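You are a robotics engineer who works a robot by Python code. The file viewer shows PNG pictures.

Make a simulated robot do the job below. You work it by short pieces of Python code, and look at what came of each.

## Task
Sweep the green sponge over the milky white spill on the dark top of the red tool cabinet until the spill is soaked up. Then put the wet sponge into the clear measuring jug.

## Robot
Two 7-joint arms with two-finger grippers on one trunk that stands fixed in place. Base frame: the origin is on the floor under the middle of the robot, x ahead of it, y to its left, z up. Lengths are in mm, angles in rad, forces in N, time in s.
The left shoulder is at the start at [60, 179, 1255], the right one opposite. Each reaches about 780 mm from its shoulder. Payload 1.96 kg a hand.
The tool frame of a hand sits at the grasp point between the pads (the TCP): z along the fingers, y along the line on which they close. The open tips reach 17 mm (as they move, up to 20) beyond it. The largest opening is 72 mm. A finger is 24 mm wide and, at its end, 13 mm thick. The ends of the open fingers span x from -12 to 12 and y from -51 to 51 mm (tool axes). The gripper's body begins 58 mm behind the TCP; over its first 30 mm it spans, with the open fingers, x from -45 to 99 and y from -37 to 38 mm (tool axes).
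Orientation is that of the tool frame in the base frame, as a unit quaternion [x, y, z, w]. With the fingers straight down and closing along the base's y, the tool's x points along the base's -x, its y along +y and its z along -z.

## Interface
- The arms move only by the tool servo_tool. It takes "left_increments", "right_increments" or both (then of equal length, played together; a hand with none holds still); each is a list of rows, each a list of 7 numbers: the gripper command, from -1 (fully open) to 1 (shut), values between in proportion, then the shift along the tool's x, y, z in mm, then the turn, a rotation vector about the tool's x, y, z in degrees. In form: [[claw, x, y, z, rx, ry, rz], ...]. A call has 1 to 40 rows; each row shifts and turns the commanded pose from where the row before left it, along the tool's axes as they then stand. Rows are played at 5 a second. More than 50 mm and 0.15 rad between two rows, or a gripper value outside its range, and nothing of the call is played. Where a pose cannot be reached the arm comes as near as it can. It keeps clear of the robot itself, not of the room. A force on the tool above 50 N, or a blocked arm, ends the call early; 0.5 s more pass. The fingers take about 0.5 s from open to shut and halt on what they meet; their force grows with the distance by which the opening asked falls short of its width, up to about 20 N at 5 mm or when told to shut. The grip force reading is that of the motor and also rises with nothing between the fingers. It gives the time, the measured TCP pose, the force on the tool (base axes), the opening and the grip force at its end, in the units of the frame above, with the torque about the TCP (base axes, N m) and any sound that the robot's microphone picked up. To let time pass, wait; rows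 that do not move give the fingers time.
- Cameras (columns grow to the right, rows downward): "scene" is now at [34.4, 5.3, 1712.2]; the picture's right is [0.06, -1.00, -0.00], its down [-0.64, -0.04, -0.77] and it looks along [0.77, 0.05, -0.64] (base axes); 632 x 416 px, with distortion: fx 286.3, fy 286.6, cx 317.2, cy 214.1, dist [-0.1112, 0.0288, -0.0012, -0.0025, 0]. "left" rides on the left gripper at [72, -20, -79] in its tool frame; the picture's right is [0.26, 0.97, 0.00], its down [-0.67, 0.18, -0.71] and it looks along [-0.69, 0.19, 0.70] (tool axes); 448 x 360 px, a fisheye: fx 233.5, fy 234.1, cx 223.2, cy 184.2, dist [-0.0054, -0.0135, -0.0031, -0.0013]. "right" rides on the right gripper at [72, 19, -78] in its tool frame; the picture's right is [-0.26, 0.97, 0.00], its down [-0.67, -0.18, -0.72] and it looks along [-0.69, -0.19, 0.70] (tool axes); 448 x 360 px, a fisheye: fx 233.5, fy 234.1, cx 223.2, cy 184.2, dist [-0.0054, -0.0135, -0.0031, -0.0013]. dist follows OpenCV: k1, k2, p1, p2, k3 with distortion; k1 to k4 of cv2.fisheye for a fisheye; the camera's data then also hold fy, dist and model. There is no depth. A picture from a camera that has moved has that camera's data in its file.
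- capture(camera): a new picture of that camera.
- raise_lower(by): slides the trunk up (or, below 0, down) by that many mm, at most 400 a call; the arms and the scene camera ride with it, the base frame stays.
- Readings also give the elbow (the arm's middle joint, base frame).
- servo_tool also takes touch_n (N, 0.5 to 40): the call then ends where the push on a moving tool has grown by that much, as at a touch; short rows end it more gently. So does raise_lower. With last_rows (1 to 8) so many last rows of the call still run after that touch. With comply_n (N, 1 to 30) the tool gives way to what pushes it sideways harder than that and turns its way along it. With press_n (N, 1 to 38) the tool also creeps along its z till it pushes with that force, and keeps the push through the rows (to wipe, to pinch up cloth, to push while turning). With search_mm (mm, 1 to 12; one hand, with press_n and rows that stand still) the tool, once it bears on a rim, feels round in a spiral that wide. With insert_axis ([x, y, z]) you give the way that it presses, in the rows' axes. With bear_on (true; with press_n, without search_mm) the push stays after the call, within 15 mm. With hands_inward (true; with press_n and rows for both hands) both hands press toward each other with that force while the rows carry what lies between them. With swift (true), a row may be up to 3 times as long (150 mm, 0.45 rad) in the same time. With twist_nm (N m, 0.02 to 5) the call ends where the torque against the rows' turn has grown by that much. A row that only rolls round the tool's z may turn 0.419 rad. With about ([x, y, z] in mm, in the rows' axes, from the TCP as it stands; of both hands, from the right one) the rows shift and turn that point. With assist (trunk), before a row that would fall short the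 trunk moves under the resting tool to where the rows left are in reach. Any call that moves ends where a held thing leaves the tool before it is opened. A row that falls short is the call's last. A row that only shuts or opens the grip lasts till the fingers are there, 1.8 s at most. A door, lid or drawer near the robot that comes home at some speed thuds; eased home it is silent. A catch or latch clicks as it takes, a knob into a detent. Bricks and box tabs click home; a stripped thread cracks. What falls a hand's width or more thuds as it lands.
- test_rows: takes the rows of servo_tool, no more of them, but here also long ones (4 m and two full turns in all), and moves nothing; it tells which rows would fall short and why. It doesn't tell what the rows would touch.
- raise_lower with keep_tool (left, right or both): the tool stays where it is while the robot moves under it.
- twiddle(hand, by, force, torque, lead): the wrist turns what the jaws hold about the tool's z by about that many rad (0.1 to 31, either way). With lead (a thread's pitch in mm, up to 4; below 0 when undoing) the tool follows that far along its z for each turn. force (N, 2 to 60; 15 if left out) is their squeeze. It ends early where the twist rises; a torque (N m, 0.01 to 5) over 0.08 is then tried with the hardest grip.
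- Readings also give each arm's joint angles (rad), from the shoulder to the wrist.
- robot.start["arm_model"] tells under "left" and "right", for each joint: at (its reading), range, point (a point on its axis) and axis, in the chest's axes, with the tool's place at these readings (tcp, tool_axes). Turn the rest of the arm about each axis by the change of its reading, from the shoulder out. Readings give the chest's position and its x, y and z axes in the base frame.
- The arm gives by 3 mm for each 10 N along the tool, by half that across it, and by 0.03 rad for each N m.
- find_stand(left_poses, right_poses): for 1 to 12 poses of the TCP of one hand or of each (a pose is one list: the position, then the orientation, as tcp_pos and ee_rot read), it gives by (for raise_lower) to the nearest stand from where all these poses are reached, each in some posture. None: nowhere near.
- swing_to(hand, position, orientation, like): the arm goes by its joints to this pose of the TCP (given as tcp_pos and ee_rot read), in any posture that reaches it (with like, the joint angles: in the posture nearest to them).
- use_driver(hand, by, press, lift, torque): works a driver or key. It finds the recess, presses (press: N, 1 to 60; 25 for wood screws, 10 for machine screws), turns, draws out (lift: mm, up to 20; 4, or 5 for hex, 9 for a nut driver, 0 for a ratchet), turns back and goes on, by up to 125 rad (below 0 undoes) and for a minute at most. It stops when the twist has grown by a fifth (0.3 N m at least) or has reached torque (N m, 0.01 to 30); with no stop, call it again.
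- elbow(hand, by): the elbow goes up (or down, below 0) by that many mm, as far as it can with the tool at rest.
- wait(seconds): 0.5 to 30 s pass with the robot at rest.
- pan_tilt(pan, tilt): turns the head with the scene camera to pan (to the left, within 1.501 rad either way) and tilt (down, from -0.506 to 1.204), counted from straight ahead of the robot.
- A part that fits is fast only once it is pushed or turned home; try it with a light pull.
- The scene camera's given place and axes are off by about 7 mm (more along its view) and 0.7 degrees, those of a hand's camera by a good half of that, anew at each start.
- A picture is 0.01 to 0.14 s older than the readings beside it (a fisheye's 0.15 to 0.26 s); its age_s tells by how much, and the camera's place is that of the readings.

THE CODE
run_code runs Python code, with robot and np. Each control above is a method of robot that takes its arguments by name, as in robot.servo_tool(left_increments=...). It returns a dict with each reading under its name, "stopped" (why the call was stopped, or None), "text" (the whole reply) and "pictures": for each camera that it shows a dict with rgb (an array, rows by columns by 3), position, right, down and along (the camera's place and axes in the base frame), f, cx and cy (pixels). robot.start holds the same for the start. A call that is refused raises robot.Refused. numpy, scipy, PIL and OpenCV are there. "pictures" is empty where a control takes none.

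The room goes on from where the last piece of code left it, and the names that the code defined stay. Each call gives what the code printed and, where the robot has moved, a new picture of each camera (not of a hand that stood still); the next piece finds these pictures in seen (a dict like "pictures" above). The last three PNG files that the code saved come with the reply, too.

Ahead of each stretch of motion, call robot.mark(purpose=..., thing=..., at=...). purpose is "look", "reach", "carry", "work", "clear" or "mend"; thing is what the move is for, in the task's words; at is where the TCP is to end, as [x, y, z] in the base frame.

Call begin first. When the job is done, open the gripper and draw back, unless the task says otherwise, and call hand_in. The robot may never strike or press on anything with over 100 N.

Request:
begin()

```text
The code runs in /workdir/runs/start0.
time: 0.0
left_tcp_pos: [416.2, 206.4, 1295.2]
left_ee_rot: [-0.001, 1.0, 0.0, 0.0]
left_wrist_force: [1.6, -0.7, 0.0]
left_torque: [-0.01, 0.0, 0.03]
left_gripper_width: 72.0
left_grasp_force: 0.0
left_joint angles: [-1.286, 0.393, -1.632, 1.777, -2.744, -1.403, 2.721]
left_elbow: [120.9, 92.7, 1506.2]
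right_tcp_pos: [452.1, -107.7, 1389.1]
right_ee_rot: [0.0, 1.0, 0.0, 0.0]
right_wrist_force: [-0.5, 0.8, 0.2]
right_torque: [0.02, -0.07, 0.0]
right_gripper_width: 71.9
right_grasp_force: 0.1
right_joint angles: [0.759, 0.515, 1.436, 1.264, 2.62, -1.772, -2.601]
right_elbow: [184.3, -246.8, 1489.1]
trunk travel left (down, up): [-800.0, 190.0]
chest position: [1.6, 0.2, 1253.6]
chest axes: [[1.0, 0.0, -0.0016], [0.0, 1.0, 0.0002], [0.0016, -0.0002, 1.0]]
head pan, tilt: [0.061, 0.688]
at 0 s; pictures: scene, right, left
```

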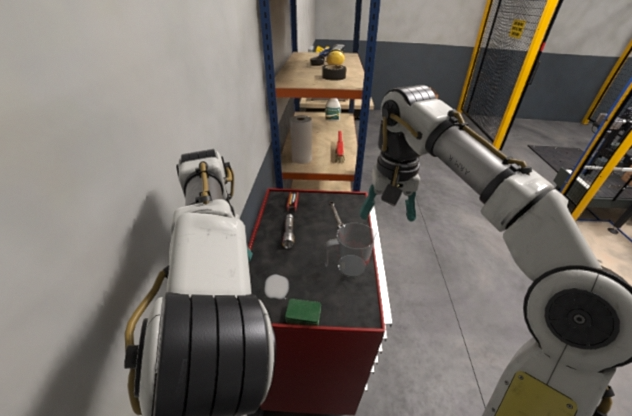

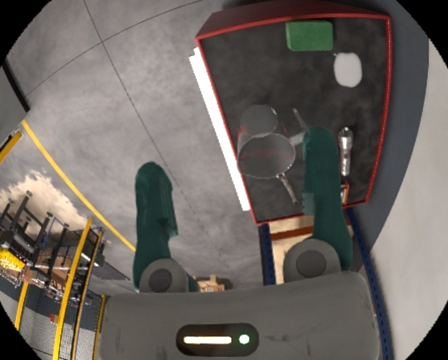

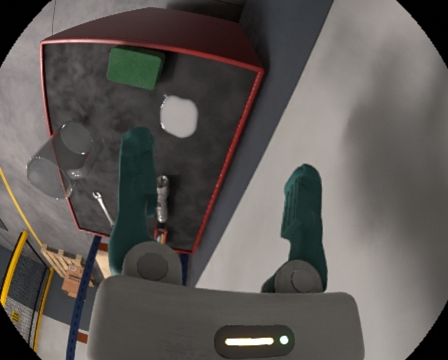

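```python
import cv2
from PIL import Image
print(robot.start.keys())
P=robot.start['pictures']
for k,v in P.items():
    print(k,{a:b for a,b in v.items() if a!='rgb'})
def up(p,box,s,name):
    im=Image.fromarray(p['rgb']).crop(box)
    im=im.resize((im.width*s,im.height*s),Image.BICUBIC); im.save(name)
up(P['scene'],(230,170,410,350),6,'a.png')
up(P['right'],(180,0,420,240),5,'b.png')
up(P['left'],(20,20,280,260),4,'c.png')
print(robot.start['arm_model'])
```

```text
dict_keys(['stopped', 'text', 'time', 'left_tcp_pos', 'left_ee_rot', 'left_wrist_force', 'left_torque', 'left_gripper_width', 'left_grasp_force', 'left_joint angles', 'left_elbow', 'right_tcp_pos', 'right_ee_rot', 'right_wrist_force', 'right_torque', 'right_gripper_width', 'right_grasp_force', 'right_joint angles', 'right_elbow', 'trunk travel left (down, up)', 'chest position', 'chest axes', 'head pan, tilt', 'pictures', 'arm_model'])
scene {'position': array([  34.4,    5.3, 1712.2]), 'right': array([ 6.060e-02, -9.982e-01, -3.000e-04]), 'down': array([-0.6355, -0.0384, -0.7712]), 'along': array([ 0.7697,  0.0469, -0.6366]), 'f': 286.3, 'cx': 317.2, 'cy': 214.1, 'fy': 286.6, 'dist': array([-0.1112,  0.0288, -0.0012, -0.0025,  0.    ]), 'model': 'radial', 'age_s': 0.033}
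right {'position': array([ 378.8,  -86.8, 1467.9]), 'right': array([0.2623, 0.9649, 0.0014]), 'down': array([ 0.6751, -0.1846,  0.7143]), 'along': array([ 0.6896, -0.1865, -0.6999]), 'f': 233.5, 'cx': 223.2, 'cy': 184.2, 'fy': 234.1, 'dist': array([-0.0054, -0.0135, -0.0031, -0.0013]), 'model': 'fisheye', 'age_s': 0.21}
left {'position': array([ 344.2,  186.5, 1373.9]), 'right': array([-2.624e-01,  9.649e-01, -6.000e-04]), 'down': array([0.6753, 0.1841, 0.7142]), 'along': array([ 0.6894,  0.187 , -0.6999]), 'f': 233.5, 'cx': 223.2, 'cy': 184.2, 'fy': 234.1, 'dist': array([-0.0054, -0.0135, -0.0031, -0.0013]), 'model': 'fisheye', 'age_s': 0.206}
{'left': {'at': [-1.28561, 0.39305, -1.63223, 1.7764, -2.74313, -1.40342, 2.7201], 'range': [[-2.25147, 2.25147], [-0.31416, 2.70526], [-2.56563, 2.56563], [0.03491, 2.56563], [-2.86234, 2.86234], [-2.00713, 0.95993], [-3.00197, 3.00197]], 'point': [[58.1, 178.7, -99.5], [57.9, 178.8, 0.5], [66.5, 149.0, 75.3], [119.2, 91.2, 250.7], [219.6, 121.5, 265.7], [411.3, 207.3, 230.8], [411.4, 207.3, 160.8]], 'axis': [[-0.0016, 0.0002, 1.0], [0.9596, 0.2813, 0.0015], [-0.1062, 0.3673, -0.924], [-0.3189, 0.8676, 0.3816], [-0.9003, -0.4031, 0.1642], [0.4089, -0.9126, 0.0014], [-0.0027, 0.0003, 1.0]], 'slides': [False, False, False, False, False, False, False], 'tcp': [411.8, 207.3, 42.8], 'tool_axes': [[-1.0, 0.0002, -0.0027], [0.0002, 1.0, -0.0003], [0.0027, -0.0003, -1.0]]}, 'right': {'at': [0.75974, 0.51505, 1.43623, 1.26309, 2.61991, -1.77221, -2.59984], 'range': [[-2.25147, 2.25147], [-0.31416, 2.70526], [-2.56563, 2.56563], [0.03491, 2.56563], [-2.86234, 2.86234], [-2.00713, 0.95993], [-3.00197, 3.00197]], 'point': [[58.1, -178.4, -99.5], [57.9, -178.3, 0.5], [86.8, -205.8, 71.0], [180.5, -247.8, 233.4], [268.2, -215.1, 282.9], [446.8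, -107.5, 325.9], [447.0, -107.5, 255.9]], 'axis': [[0.0016, -0.0002, -1.0], [0.6887, 0.725, 0.001], [0.3557, -0.3391, 0.8709], [-0.5337, 0.6913, 0.4872], [0.8389, 0.5054, 0.2019], [0.5158, -0.8567, 0.001], [0.0022, 0.0001, -1.0]], 'slides': [False, False, False, False, False, False, False], 'tcp': [447.2, -107.5, 137.9], 'tool_axes': [[-1.0, -0.0003, -0.0022], [-0.0003, 1.0, 0.0001], [0.0022, 0.0001, -1.0]]}}
at 0 s; pictures: a.png, b.png, c.png
```

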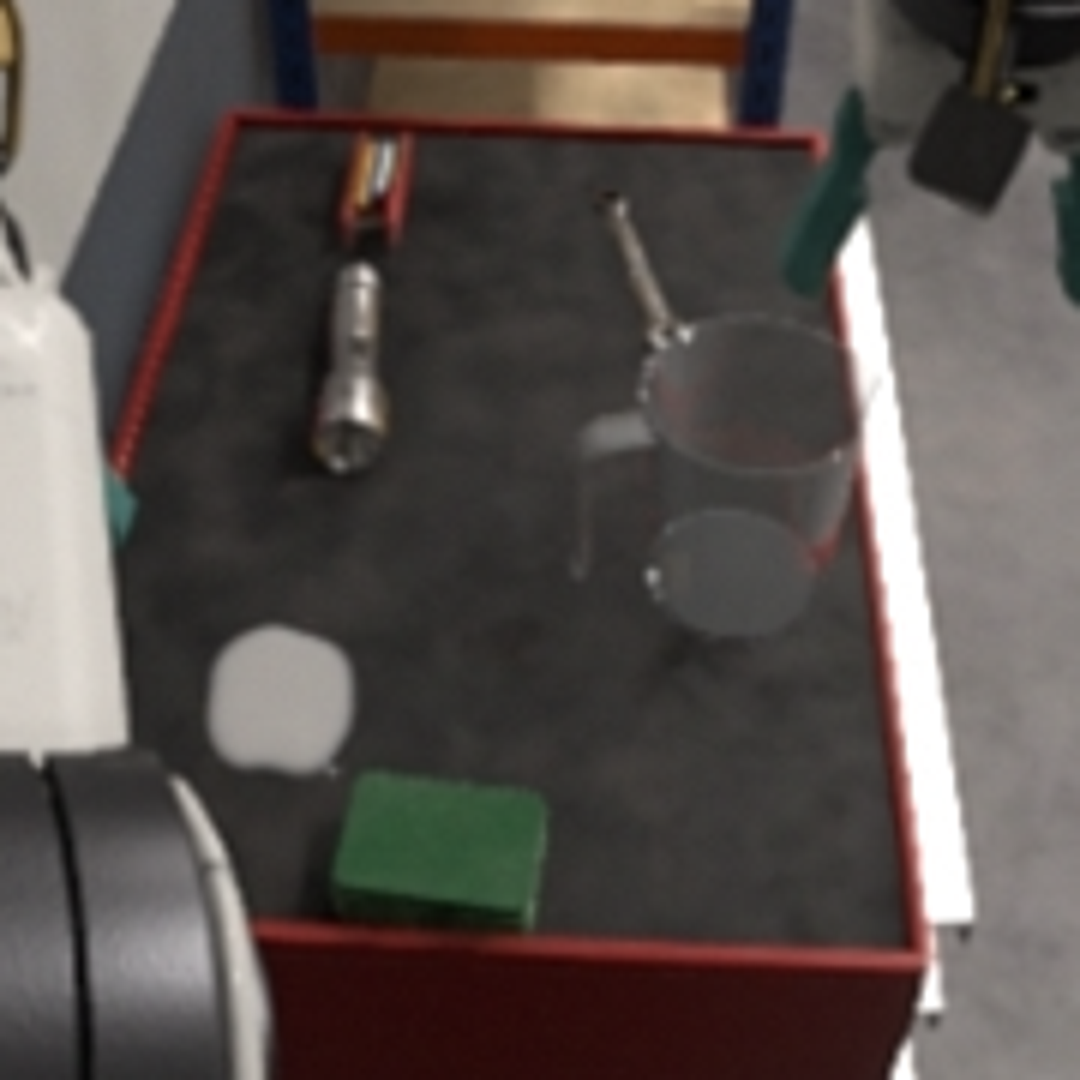

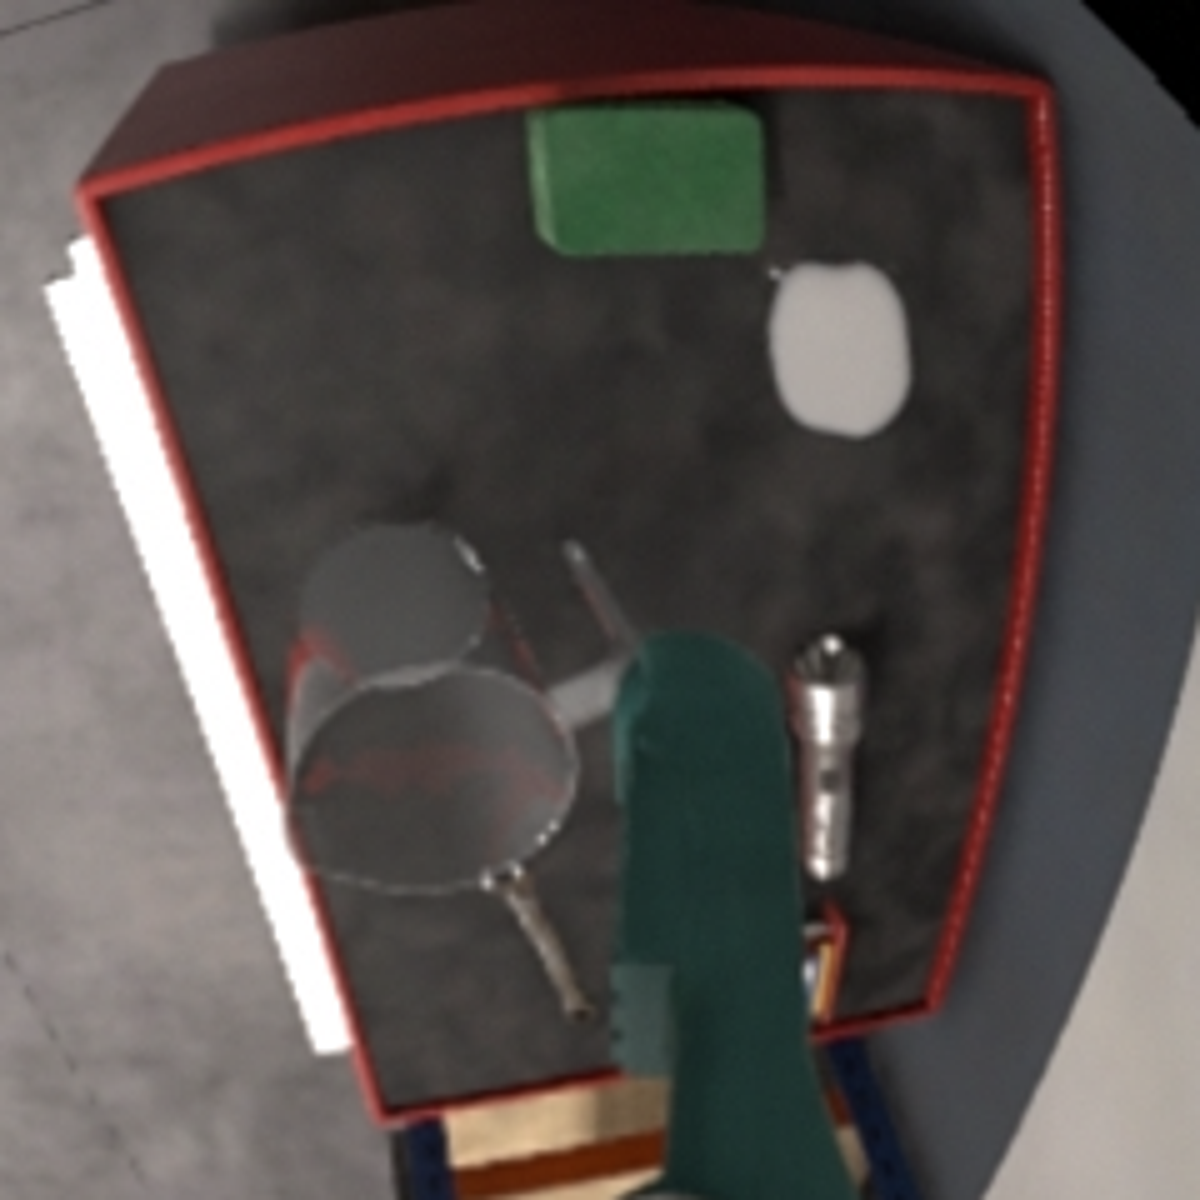

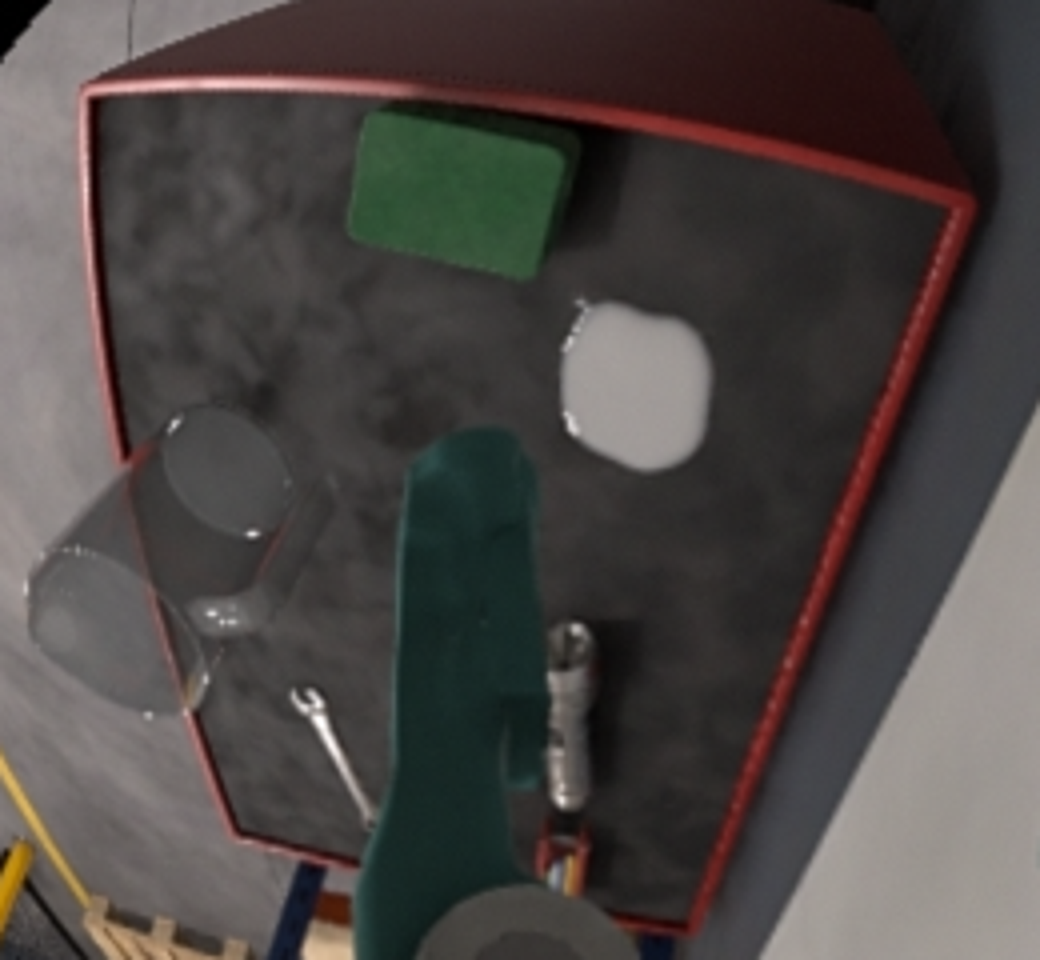

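```python
from scipy.spatial.transform import Rotation as R
def ray(p,u,v):
    K=np.array([[p['f'],0,p['cx']],[0,p['fy'],p['cy']],[0,0,1]])
    pt=np.array([[[u,v]]],float)
    if p['model']=='fisheye': n=cv2.fisheye.undistortPoints(pt,K,np.array(p['dist']).reshape(4,1))[0,0]
    else: n=cv2.undistortPointsIter(pt,K,np.array(p['dist']),None,None,(3,100,1e-9))[0,0]
    d=n[0]*p['right']+n[1]*p['down']+p['along']
    return np.array(p['position']),d/np.linalg.norm(d)
def proj(p,X):
    X=np.atleast_2d(X)-p['position']
    C=np.stack([X@p['right'],X@p['down'],X@p['along']],1)
    K=np.array([[p['f'],0,p['cx']],[0,p['fy'],p['cy']],[0,0,1]])
    if p['model']=='fisheye': return cv2.fisheye.projectPoints(C[None],np.zeros(3),np.zeros(3),K,np.array(p['dist']).reshape(4,1))[0].reshape(-1,2)
    return cv2.projectPoints(C,np.zeros(3),np.zeros(3),K,np.array(p['dist']))[0].reshape(-1,2)
def tri(rs):
    A=np.zeros((3,3));b=np.zeros(3)
    for o,d in rs:
        M=np.eye(3)-np.outer(d,d);A+=M;b+=M@o
    X=np.linalg.solve(A,b)
    return X.round(1),[round(float(np.linalg.norm(np.cross(X-o,d))),1) for o,d in rs]
def onz(r,z):
    o,d=r; return (o+d*(z-o[2])/d[2]).round(1)
S=lambda X,Y: ray(P['scene'],230+X/6-.5,170+Y/6-.5)
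Rr=lambda X,Y: ray(P['right'],180+X/5-.5,Y/5-.5)
L=lambda X,Y: ray(P['left'],20+X/4-.5,20+Y/4-.5)
print('near right corner',tri([S(918,958),Rr(88,194),L(88,93)]))
print('near left',tri([Rr(1045,88),L(965,203)]))
print('far left',tri([S(230,119),Rr(935,1010),L(692,930)]))
print('far right',tri([S(820,140),Rr(382,1118),L(234,836)]))
print('spill',tri([S(281,699),Rr(840,348),L(636,386)]))
print('sponge far left',tri([S(362,770),Rr(762,252),L(535,282)]))
print('sponge far right',tri([S(548,793),Rr(555,256),L(347,238)]))
print('sponge near right',tri([S(534,900),Rr(543,112),L(368,108)]))
print('sponge near left',tri([S(330,875),Rr(762,114),L(568,150)]))
print('jug bottom',tri([S(733,573),Rr(393,603),L(227,470)]))
print('jug top',tri([S(752,393),Rr(435,780),L(116,632)]))
print('torch head',tri([S(348,445),Rr(830,660),L(571,645)]))
```

```text
near right corner (array([ 444.9, -157.2,  970.9]), [6.2, 2.4, 4.2])
near left (array([442.1, 278.3, 987. ]), [2.5, 2.5])
far left (array([1075.2,  279.2,  989.2]), [10.8, 5.3, 5.6])
far right (array([1066. , -149.2,  993.6]), [4.1, 3.4, 2.1])
spill (array([578.6, 162.9, 965.4]), [6.8, 1.5, 5.5])
sponge far left (array([518. , 111.3, 995.2]), [6.0, 1.0, 5.1])
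sponge far right (array([509.2,  19.6, 996.3]), [5.7, 1.6, 4.4])
sponge near right (array([448. ,  24.7, 997.1]), [2.6, 0.8, 2.3])
sponge near left (array([455.5, 117.5, 998.6]), [5.0, 1.1, 4.1])
jug bottom (array([672.9, -76. , 973.6]), [5.8, 2.8, 3.5])
jug top (array([ 673.1,  -75.1, 1110.7]), [5.0, 3.7, 1.6])
torch head (array([742.7, 149.2, 990.9]), [6.0, 2.5, 4.3])
at 0 s; pictures: none, as the robot has not moved
```

```python
def upg(p,box,s,name,g=0.7):
    a=(255*(p['rgb']/255.)**g).astype(np.uint8)
    im=Image.fromarray(a).crop(box)
    im=im.resize((im.width*s,im.height*s),Image.BICUBIC); im.save(name)
upg(P['scene'],(260,270,340,340),14,'a.png')
upg(P['right'],(275,5,370,95),12,'b.png')
upg(P['left'],(95,30,205,140),10,'c.png')
```

```text
at 0 s; pictures: a.png, b.png, c.png
```

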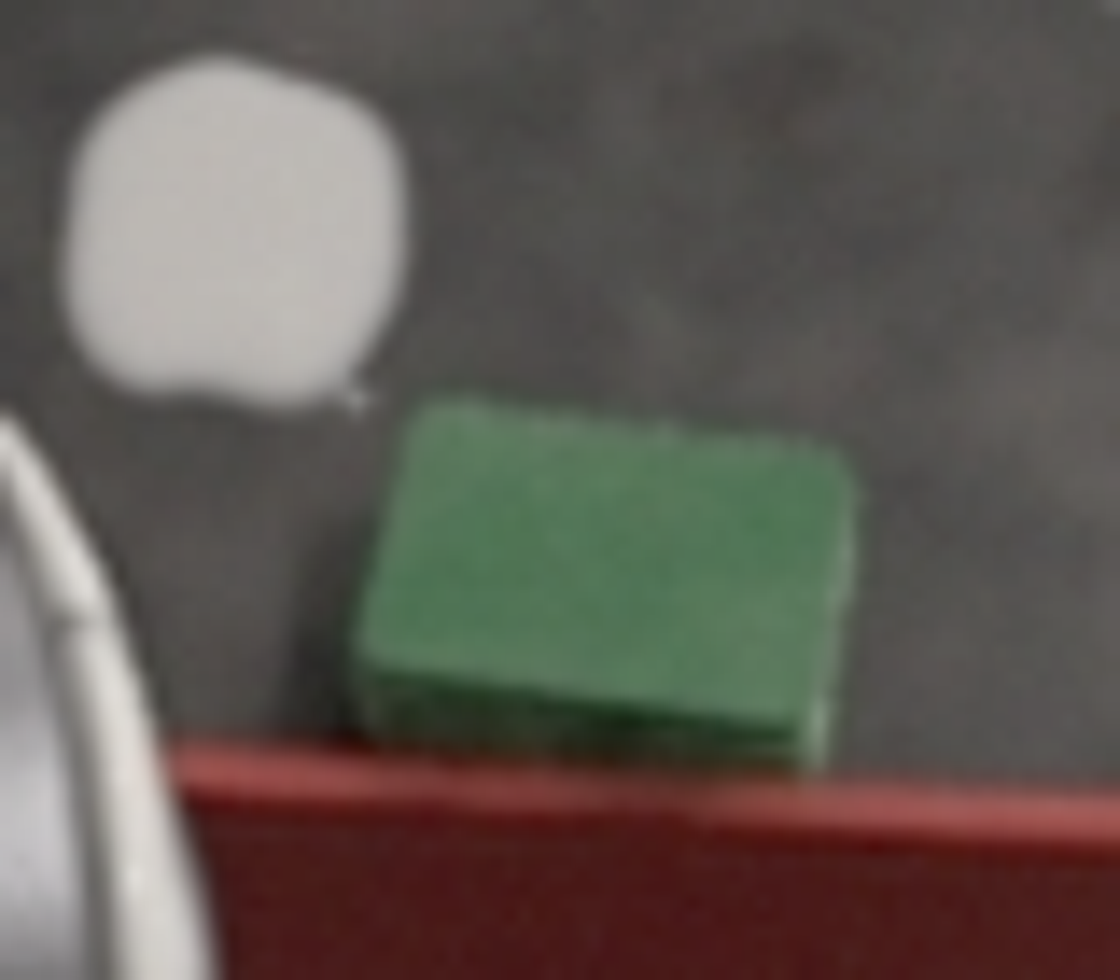

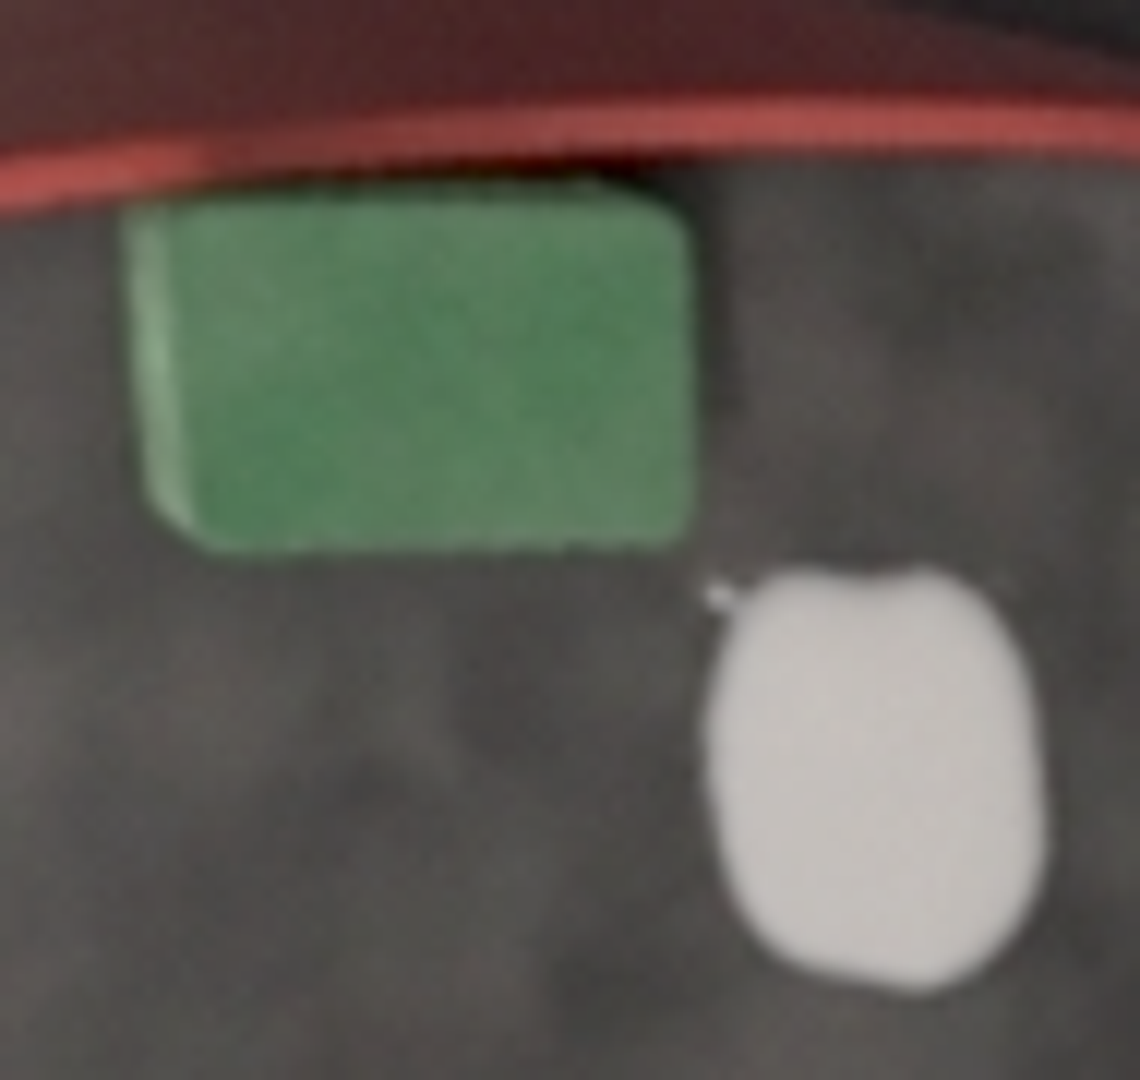

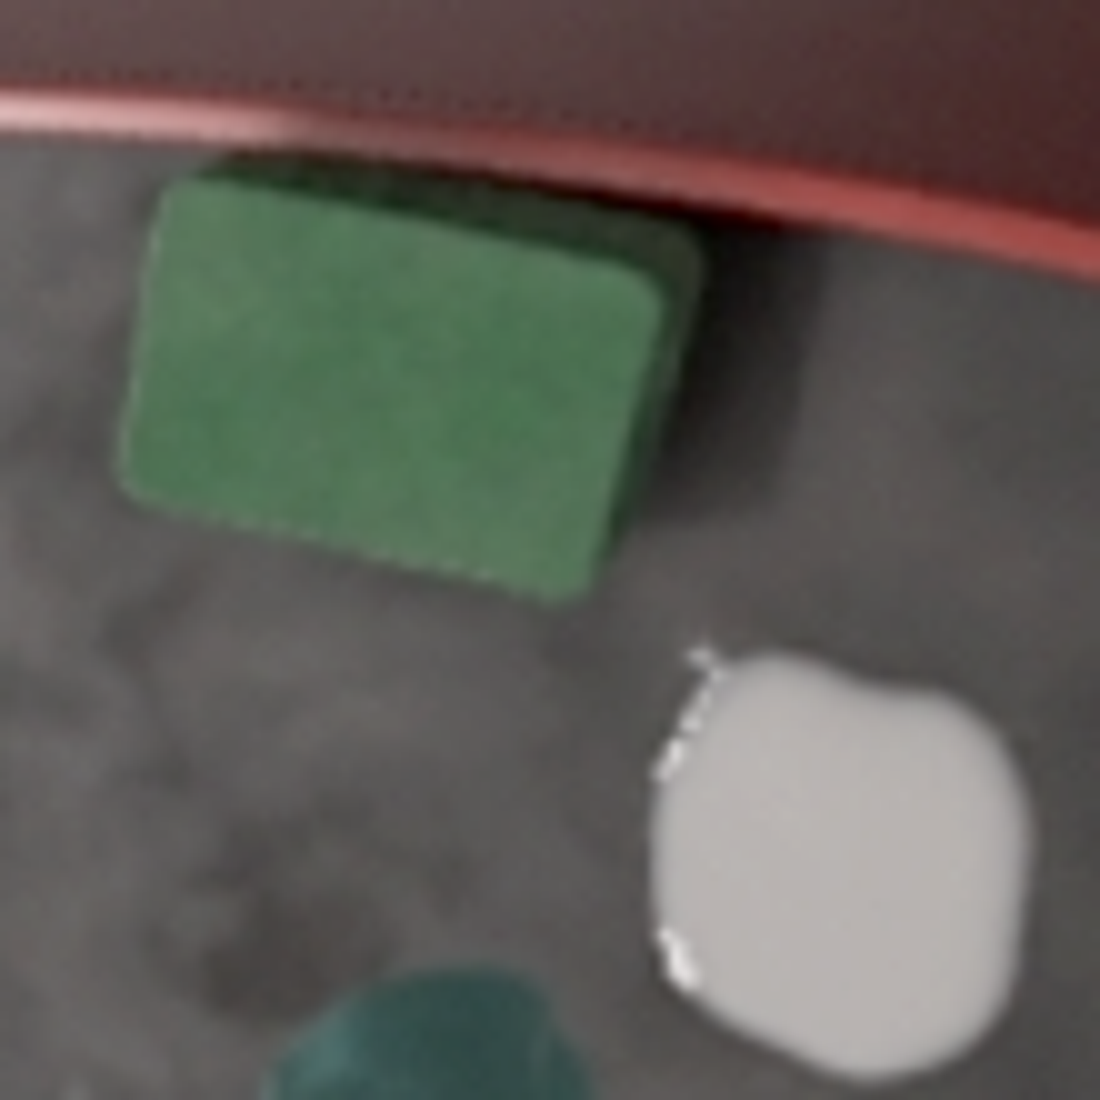

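```python
from scipy.optimize import least_squares
def px(x0,y0,s): return lambda X,Y:(x0+X/s-.5,y0+Y/s-.5)
s1,r1,l1=px(230,170,6),px(180,0,5),px(20,20,4)
s2,r2,l2=px(260,270,14),px(275,5,12),px(95,30,10)
obs={
'cNR':dict(scene=s1(918,958),right=r1(88,194),left=l1(88,93)),
'cNL':dict(right=r1(1043,88),left=l1(963,203)),
'cFL':dict(scene=s1(230,119),right=r1(935,1010),left=l1(692,930)),
'cFR':dict(scene=s1(820,140),right=r1(382,1118),left=l1(234,836)),
'sFL':dict(scene=s2(412,395),right=r2(697,548),left=l2(585,612)),
'sFR':dict(scene=s2(862,445),right=r2(195,555),left=l2(110,495)),
'sNR':dict(scene=s2(822,725),right=r2(160,205),left=l2(163,168)),
'sNL':dict(scene=s2(350,668),right=r2(692,203),left=l2(668,272)),
'bNL':dict(left=l2(712,228)),'bFR':dict(right=r2(148,505)),
'drop':dict(scene=s2(355,398),right=r2(718,595),left=l2(700,656)),
'spill':dict(scene=s2(236,238),right=r2(876,772),left=l2(842,868)),
'jb':dict(scene=s1(733,573),right=r1(393,603),left=l1(227,470)),
'jt':dict(scene=s1(752,393),right=r1(435,783),left=l1(116,632)),
}
def adj(p,c):
    q=dict(p); M=R.from_rotvec(c[3:]).as_matrix()
    B=np.stack([p['right'],p['down'],p['along']],1)
    q['position']=p['position']+B@c[:3]; B2=B@M
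    q['right'],q['down'],q['along']=B2.T
    return q
def model(x):
    cx,cy,ca,cw,cl,zr,zt, sx,sy,sa,sl,sw,sh, dx,dy,px_,py_,jx,jy,jh=x
    def rect(cx,cy,a,dx,dy,z): return np.array([cx+np.cos(a)*dx-np.sin(a)*dy,cy+np.sin(a)*dx+np.cos(a)*dy,z])
    m={}
    for n,(i,j) in dict(NR=(-1,-1),NL=(-1,1),FL=(1,1),FR=(1,-1)).items():
        m['c'+n]=rect(cx,cy,ca,i*cl/2,j*cw/2,zr)
        m['s'+n]=rect(sx,sy,sa,i*sw/2,j*sl/2,zt+sh)
        m['b'+n]=rect(sx,sy,sa,i*sw/2,j*sl/2,zt)
    m['drop']=np.array([dx,dy,zt+.5]);m['spill']=np.array([px_,py_,zt+.5]);m['jb']=np.array([jx,jy,zt+3]);m['jt']=np.array([jx,jy,zt+jh])
    return m
cams=['scene','right','left']
def res(x):
    m=model(x[:20]);out=[]
    Q={c:adj(P[c],x[20+6*i:26+6*i]) for i,c in enumerate(cams)}
    for n,o in obs.items():
        for c,uv in o.items(): out+=list((proj(Q[c],m[n])[0]-uv)/(0.4 if n[0]!='j' else .8))
    for i,c in enumerate(cams):
        k=1 if i==0 else .6
        out+=list(x[20+6*i:23+6*i]/(4.5*k))+list(x[23+6*i:26+6*i]/(0.008*k))
    return np.array(out)
x0=np.r_[760,62,0,435,630,985,970,483,68,-.09,92,63,30,540,125,579,163,673,-75,140,np.zeros(18)]
sol=least_squares(res,x0,x_scale='jac')
np.set_printoptions(suppress=True,precision=3,linewidth=150)
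sd=np.sqrt(np.diag(np.linalg.inv(sol.jac.T@sol.jac)))
for n,v,s in zip('cx,cy,ca,cw,cl,zr,zt,sx,sy,sa,sl,sw,sh,dx,dy,px,py,jx,jy,jh'.split(','),sol.x,sd): print(n,round(v,3),round(s,3))
print(sol.x[20:].reshape(3,6),np.sqrt(np.mean(sol.fun**2)))
Q={c:adj(P[c],sol.x[20+6*i:26+6*i]) for i,c in enumerate(cams)}
for k,v in model(sol.x[:20]).items(): print(k,v)
def ortho(p,z,xr,yr,s=3):
    xs=np.arange(xr[1],xr[0],-1/s);ys=np.arange(yr[1],yr[0],-1/s)
    Y,X=np.meshgrid(ys,xs)
    uv=proj(p,np.stack([X.ravel(),Y.ravel(),np.full(X.size,z)],1)).astype(np.float32)
    im=cv2.remap(p['rgb'],uv[:,0].reshape(X.shape),uv[:,1].reshape(X.shape),cv2.INTER_CUBIC)
    return im
def grid(im,xr,yr,s,step=20):
    im=im.copy()
    for x in range(int(np.ceil(xr[0]/step)*step),xr[1],step):
        r=int((xr[1]-x)*s); cv2.line(im,(0,r),(12,r),(255,255,0),1); cv2.putText(im,str(x),(14,r+4),0,.4,(255,255,0))
        for y in range(int(np.ceil(yr[0]/step)*step),yr[1],step): cv2.circle(im,(int((yr[1]-y)*s),r),1,(255,255,0))
    for y in range(int(np.ceil(yr[0]/step)*step),yr[1],step):
        c=int((yr[1]-y)*s); cv2.putText(im,str(y),(c-12,12),0,.4,(255,255,0))
    return im
zt=sol.x[6];zj=zt+sol.x[19]
xr,yr=(590,760),(-160,40)
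Image.fromarray(np.hstack([grid(np.clip(ortho(Q[c],zj,xr,yr)*1.7,0,255).astype(np.uint8),xr,yr,3) for c in cams])).save('a.png')
Image.fromarray(np.hstack([grid(np.clip(ortho(Q[c],zt+3,xr,yr)*1.7,0,255).astype(np.uint8),xr,yr,3) for c in cams])).save('b.png')
xr,yr=(490,670),(80,280)
Image.fromarray(np.hstack([grid(ortho(Q[c],zt,xr,yr),xr,yr,3) for c in cams])).save('c.png')
```

```text
cx 777.367 5.477
cy 61.387 2.561
ca 0.0 0.003
cw 446.625 4.591
cl 662.055 7.142
zr 968.628 5.556
zt 958.947 5.436
sx 484.55 2.658
sy 65.586 2.115
sa -0.089 0.005
sl 93.891 1.004
sw 64.33 0.797
sh 35.122 1.395
dx 542.42 3.192
dy 127.052 2.391
px 583.307 3.542
py 161.345 2.581
jx 683.471 4.485
jy -81.629 2.733
jh 143.829 2.397
[[ 1.852 -2.493  1.085  0.003  0.008  0.001]
 [-0.406 -0.711  1.073 -0.003 -0.005  0.001]
 [ 1.314  0.061 -1.105  0.005  0.006 -0.002]] 0.6071890168320766
cNR [ 446.349 -161.94   968.628]
sNR [448.354  21.673 994.069]
bNR [448.354  21.673 958.947]
cNL [446.329 284.685 968.628]
sNL [456.668 115.195 994.069]
bNL [456.668 115.195 958.947]
cFL [1108.385  284.714  968.628]
sFL [520.746 109.498 994.069]
bFL [520.746 109.498 958.947]
cFR [1108.404 -161.911  968.628]
sFR [512.432  15.976 994.069]
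bFR [512.432  15.976 958.947]
drop [542.42  127.052 959.447]
spill [583.307 161.345 959.447]
jb [683.471 -81.629 961.947]
jt [ 683.471  -81.629 1102.776]
at 0 s; pictures: a.png, b.png, c.png
```

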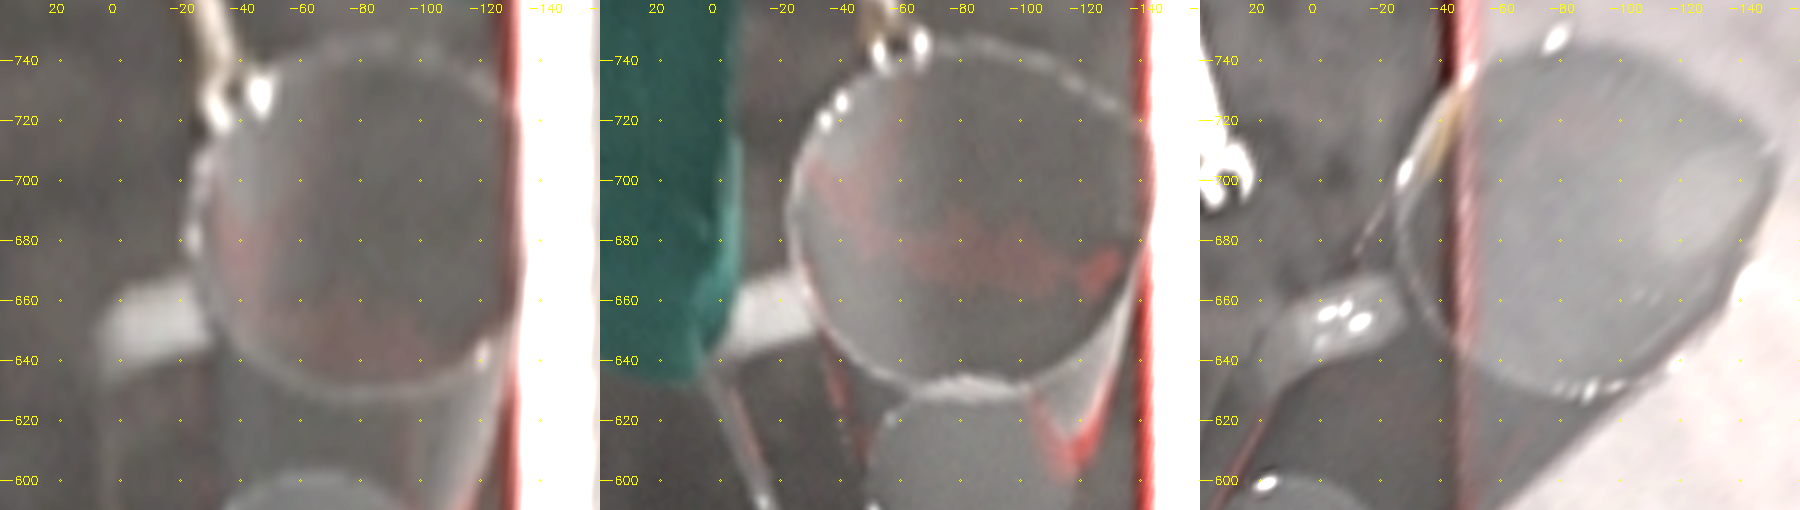

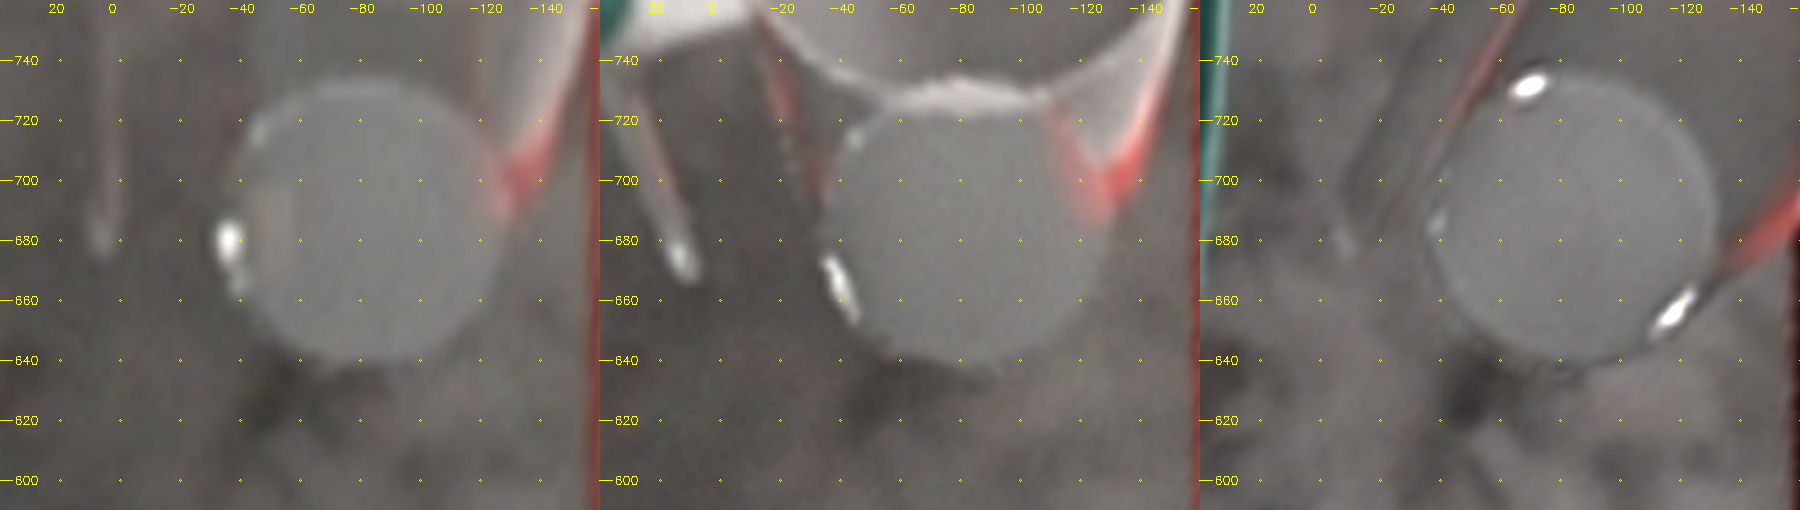

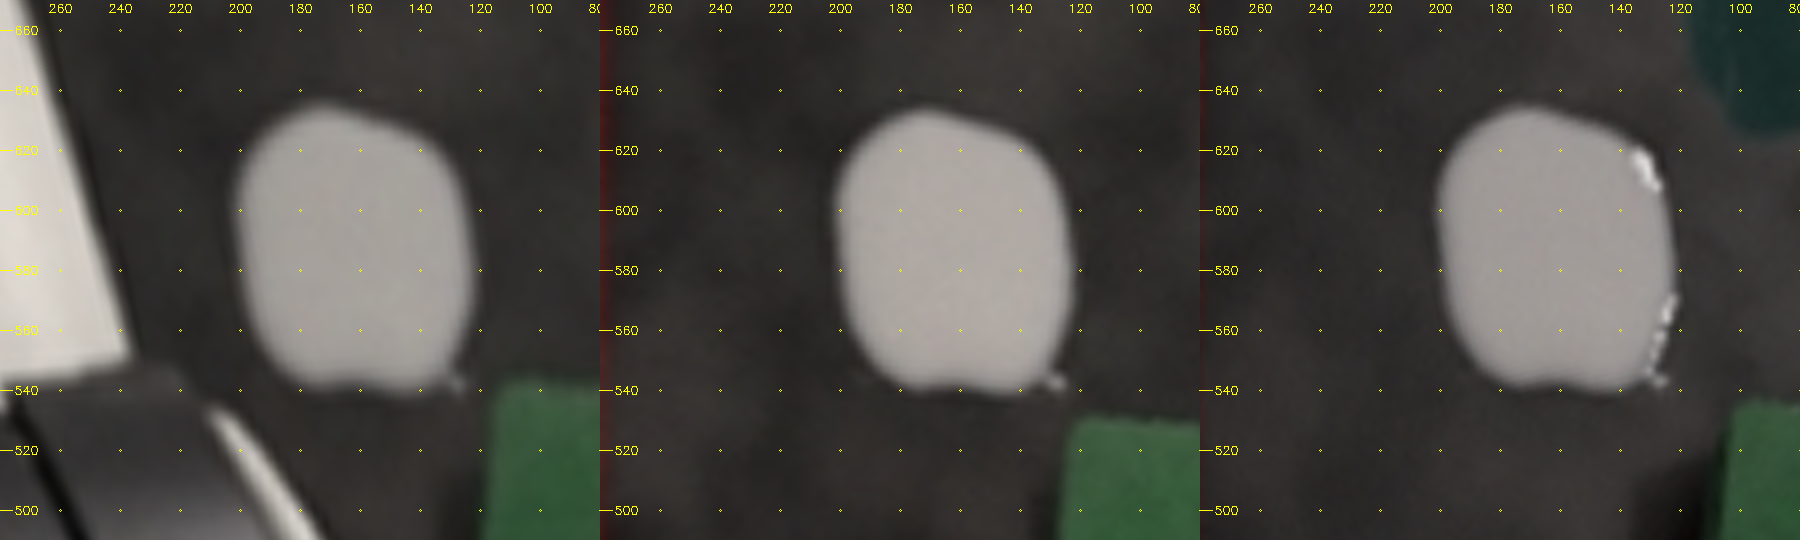

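```python
st=robot.start
def pose(r,h='right'): return np.array(r[h+'_tcp_pos'],float),R.from_quat(r[h+'_ee_rot']).as_matrix()
def toolview(p,T,xv,s=6):
    t,M=T
    ys=np.arange(-70,70,1/s);zs=np.arange(35,-75,-1/s)
    Y,Z=np.meshgrid(ys,zs)
    X=np.stack([np.full(Y.size,xv),Y.ravel(),Z.ravel()],1)@M.T+t
    uv=proj(p,X).astype(np.float32)
    im=cv2.remap((255*(p['rgb']/255.)**.7).astype(np.uint8),uv[:,0].reshape(Y.shape),uv[:,1].reshape(Y.shape),cv2.INTER_CUBIC)
    for y in range(-60,70,10):
        cv2.putText(im,str(y),(int((y+70)*s)-10,12),0,.4,(255,255,0))
        for z in range(-70,35,10):
            cv2.circle(im,(int((y+70)*s),int((35-z)*s)),1,(255,255,0)); cv2.putText(im,str(z),(2,int((35-z)*s)+4),0,.4,(255,255,0))
    return im
Image.fromarray(np.hstack([toolview(P['right'],pose(st),12),toolview(P['left'],pose(st,'left'),12)])).save('a.png')
upg(P['left'],(80,110,360,330),4,'b.png')
```

```text
at 0 s; pictures: a.png, b.png
```

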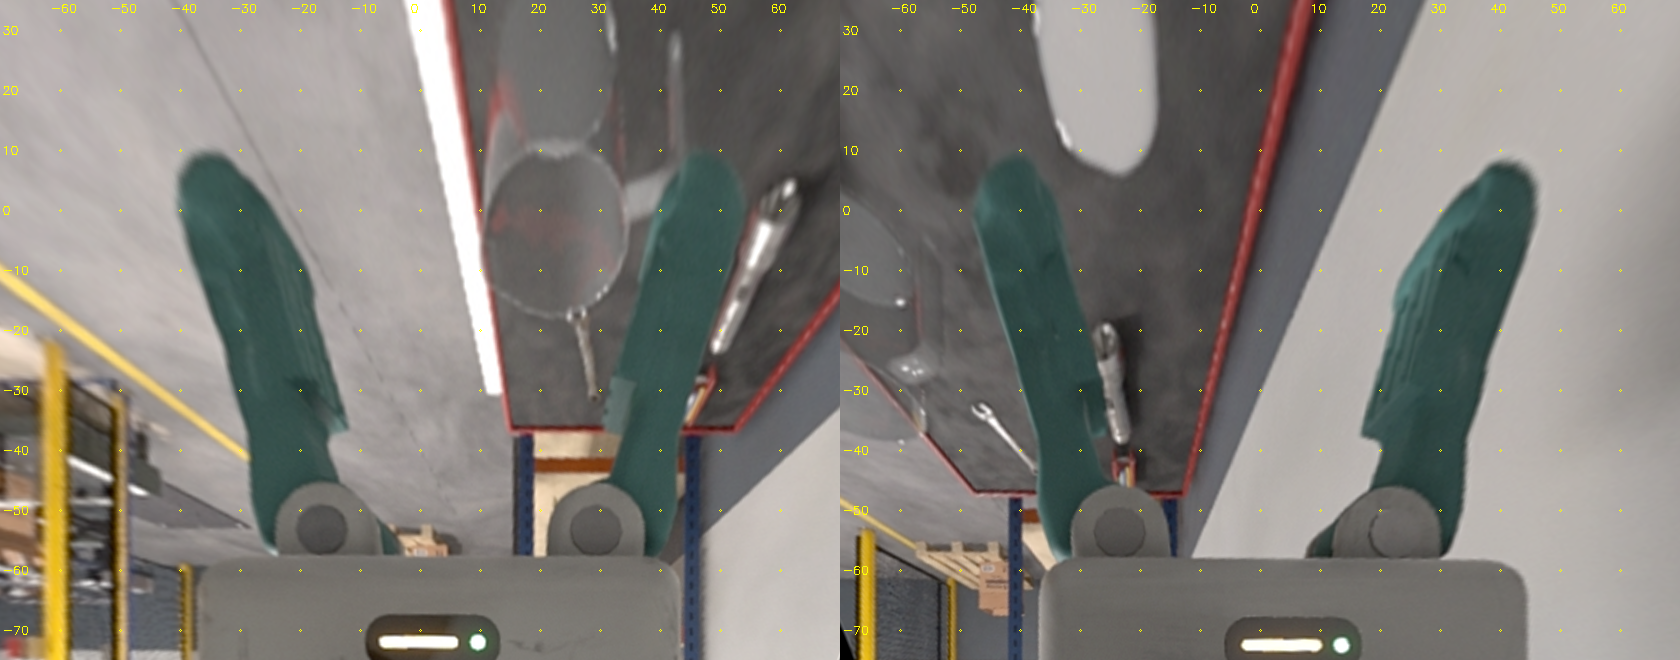

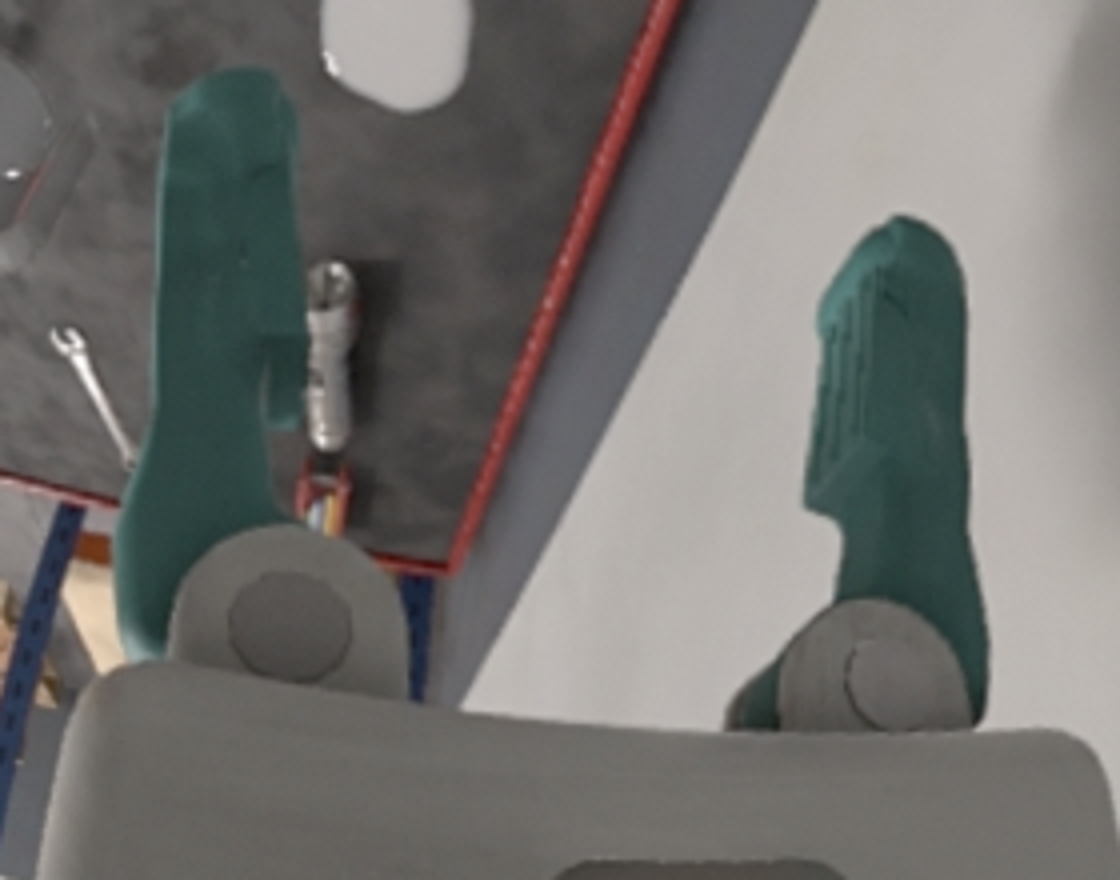

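```python
upg(P['right'],(90,115,390,360),4,'a.png')
upg(P['left'],(80,115,380,360),4,'b.png')
```

```text
at 0 s; pictures: a.png, b.png
```

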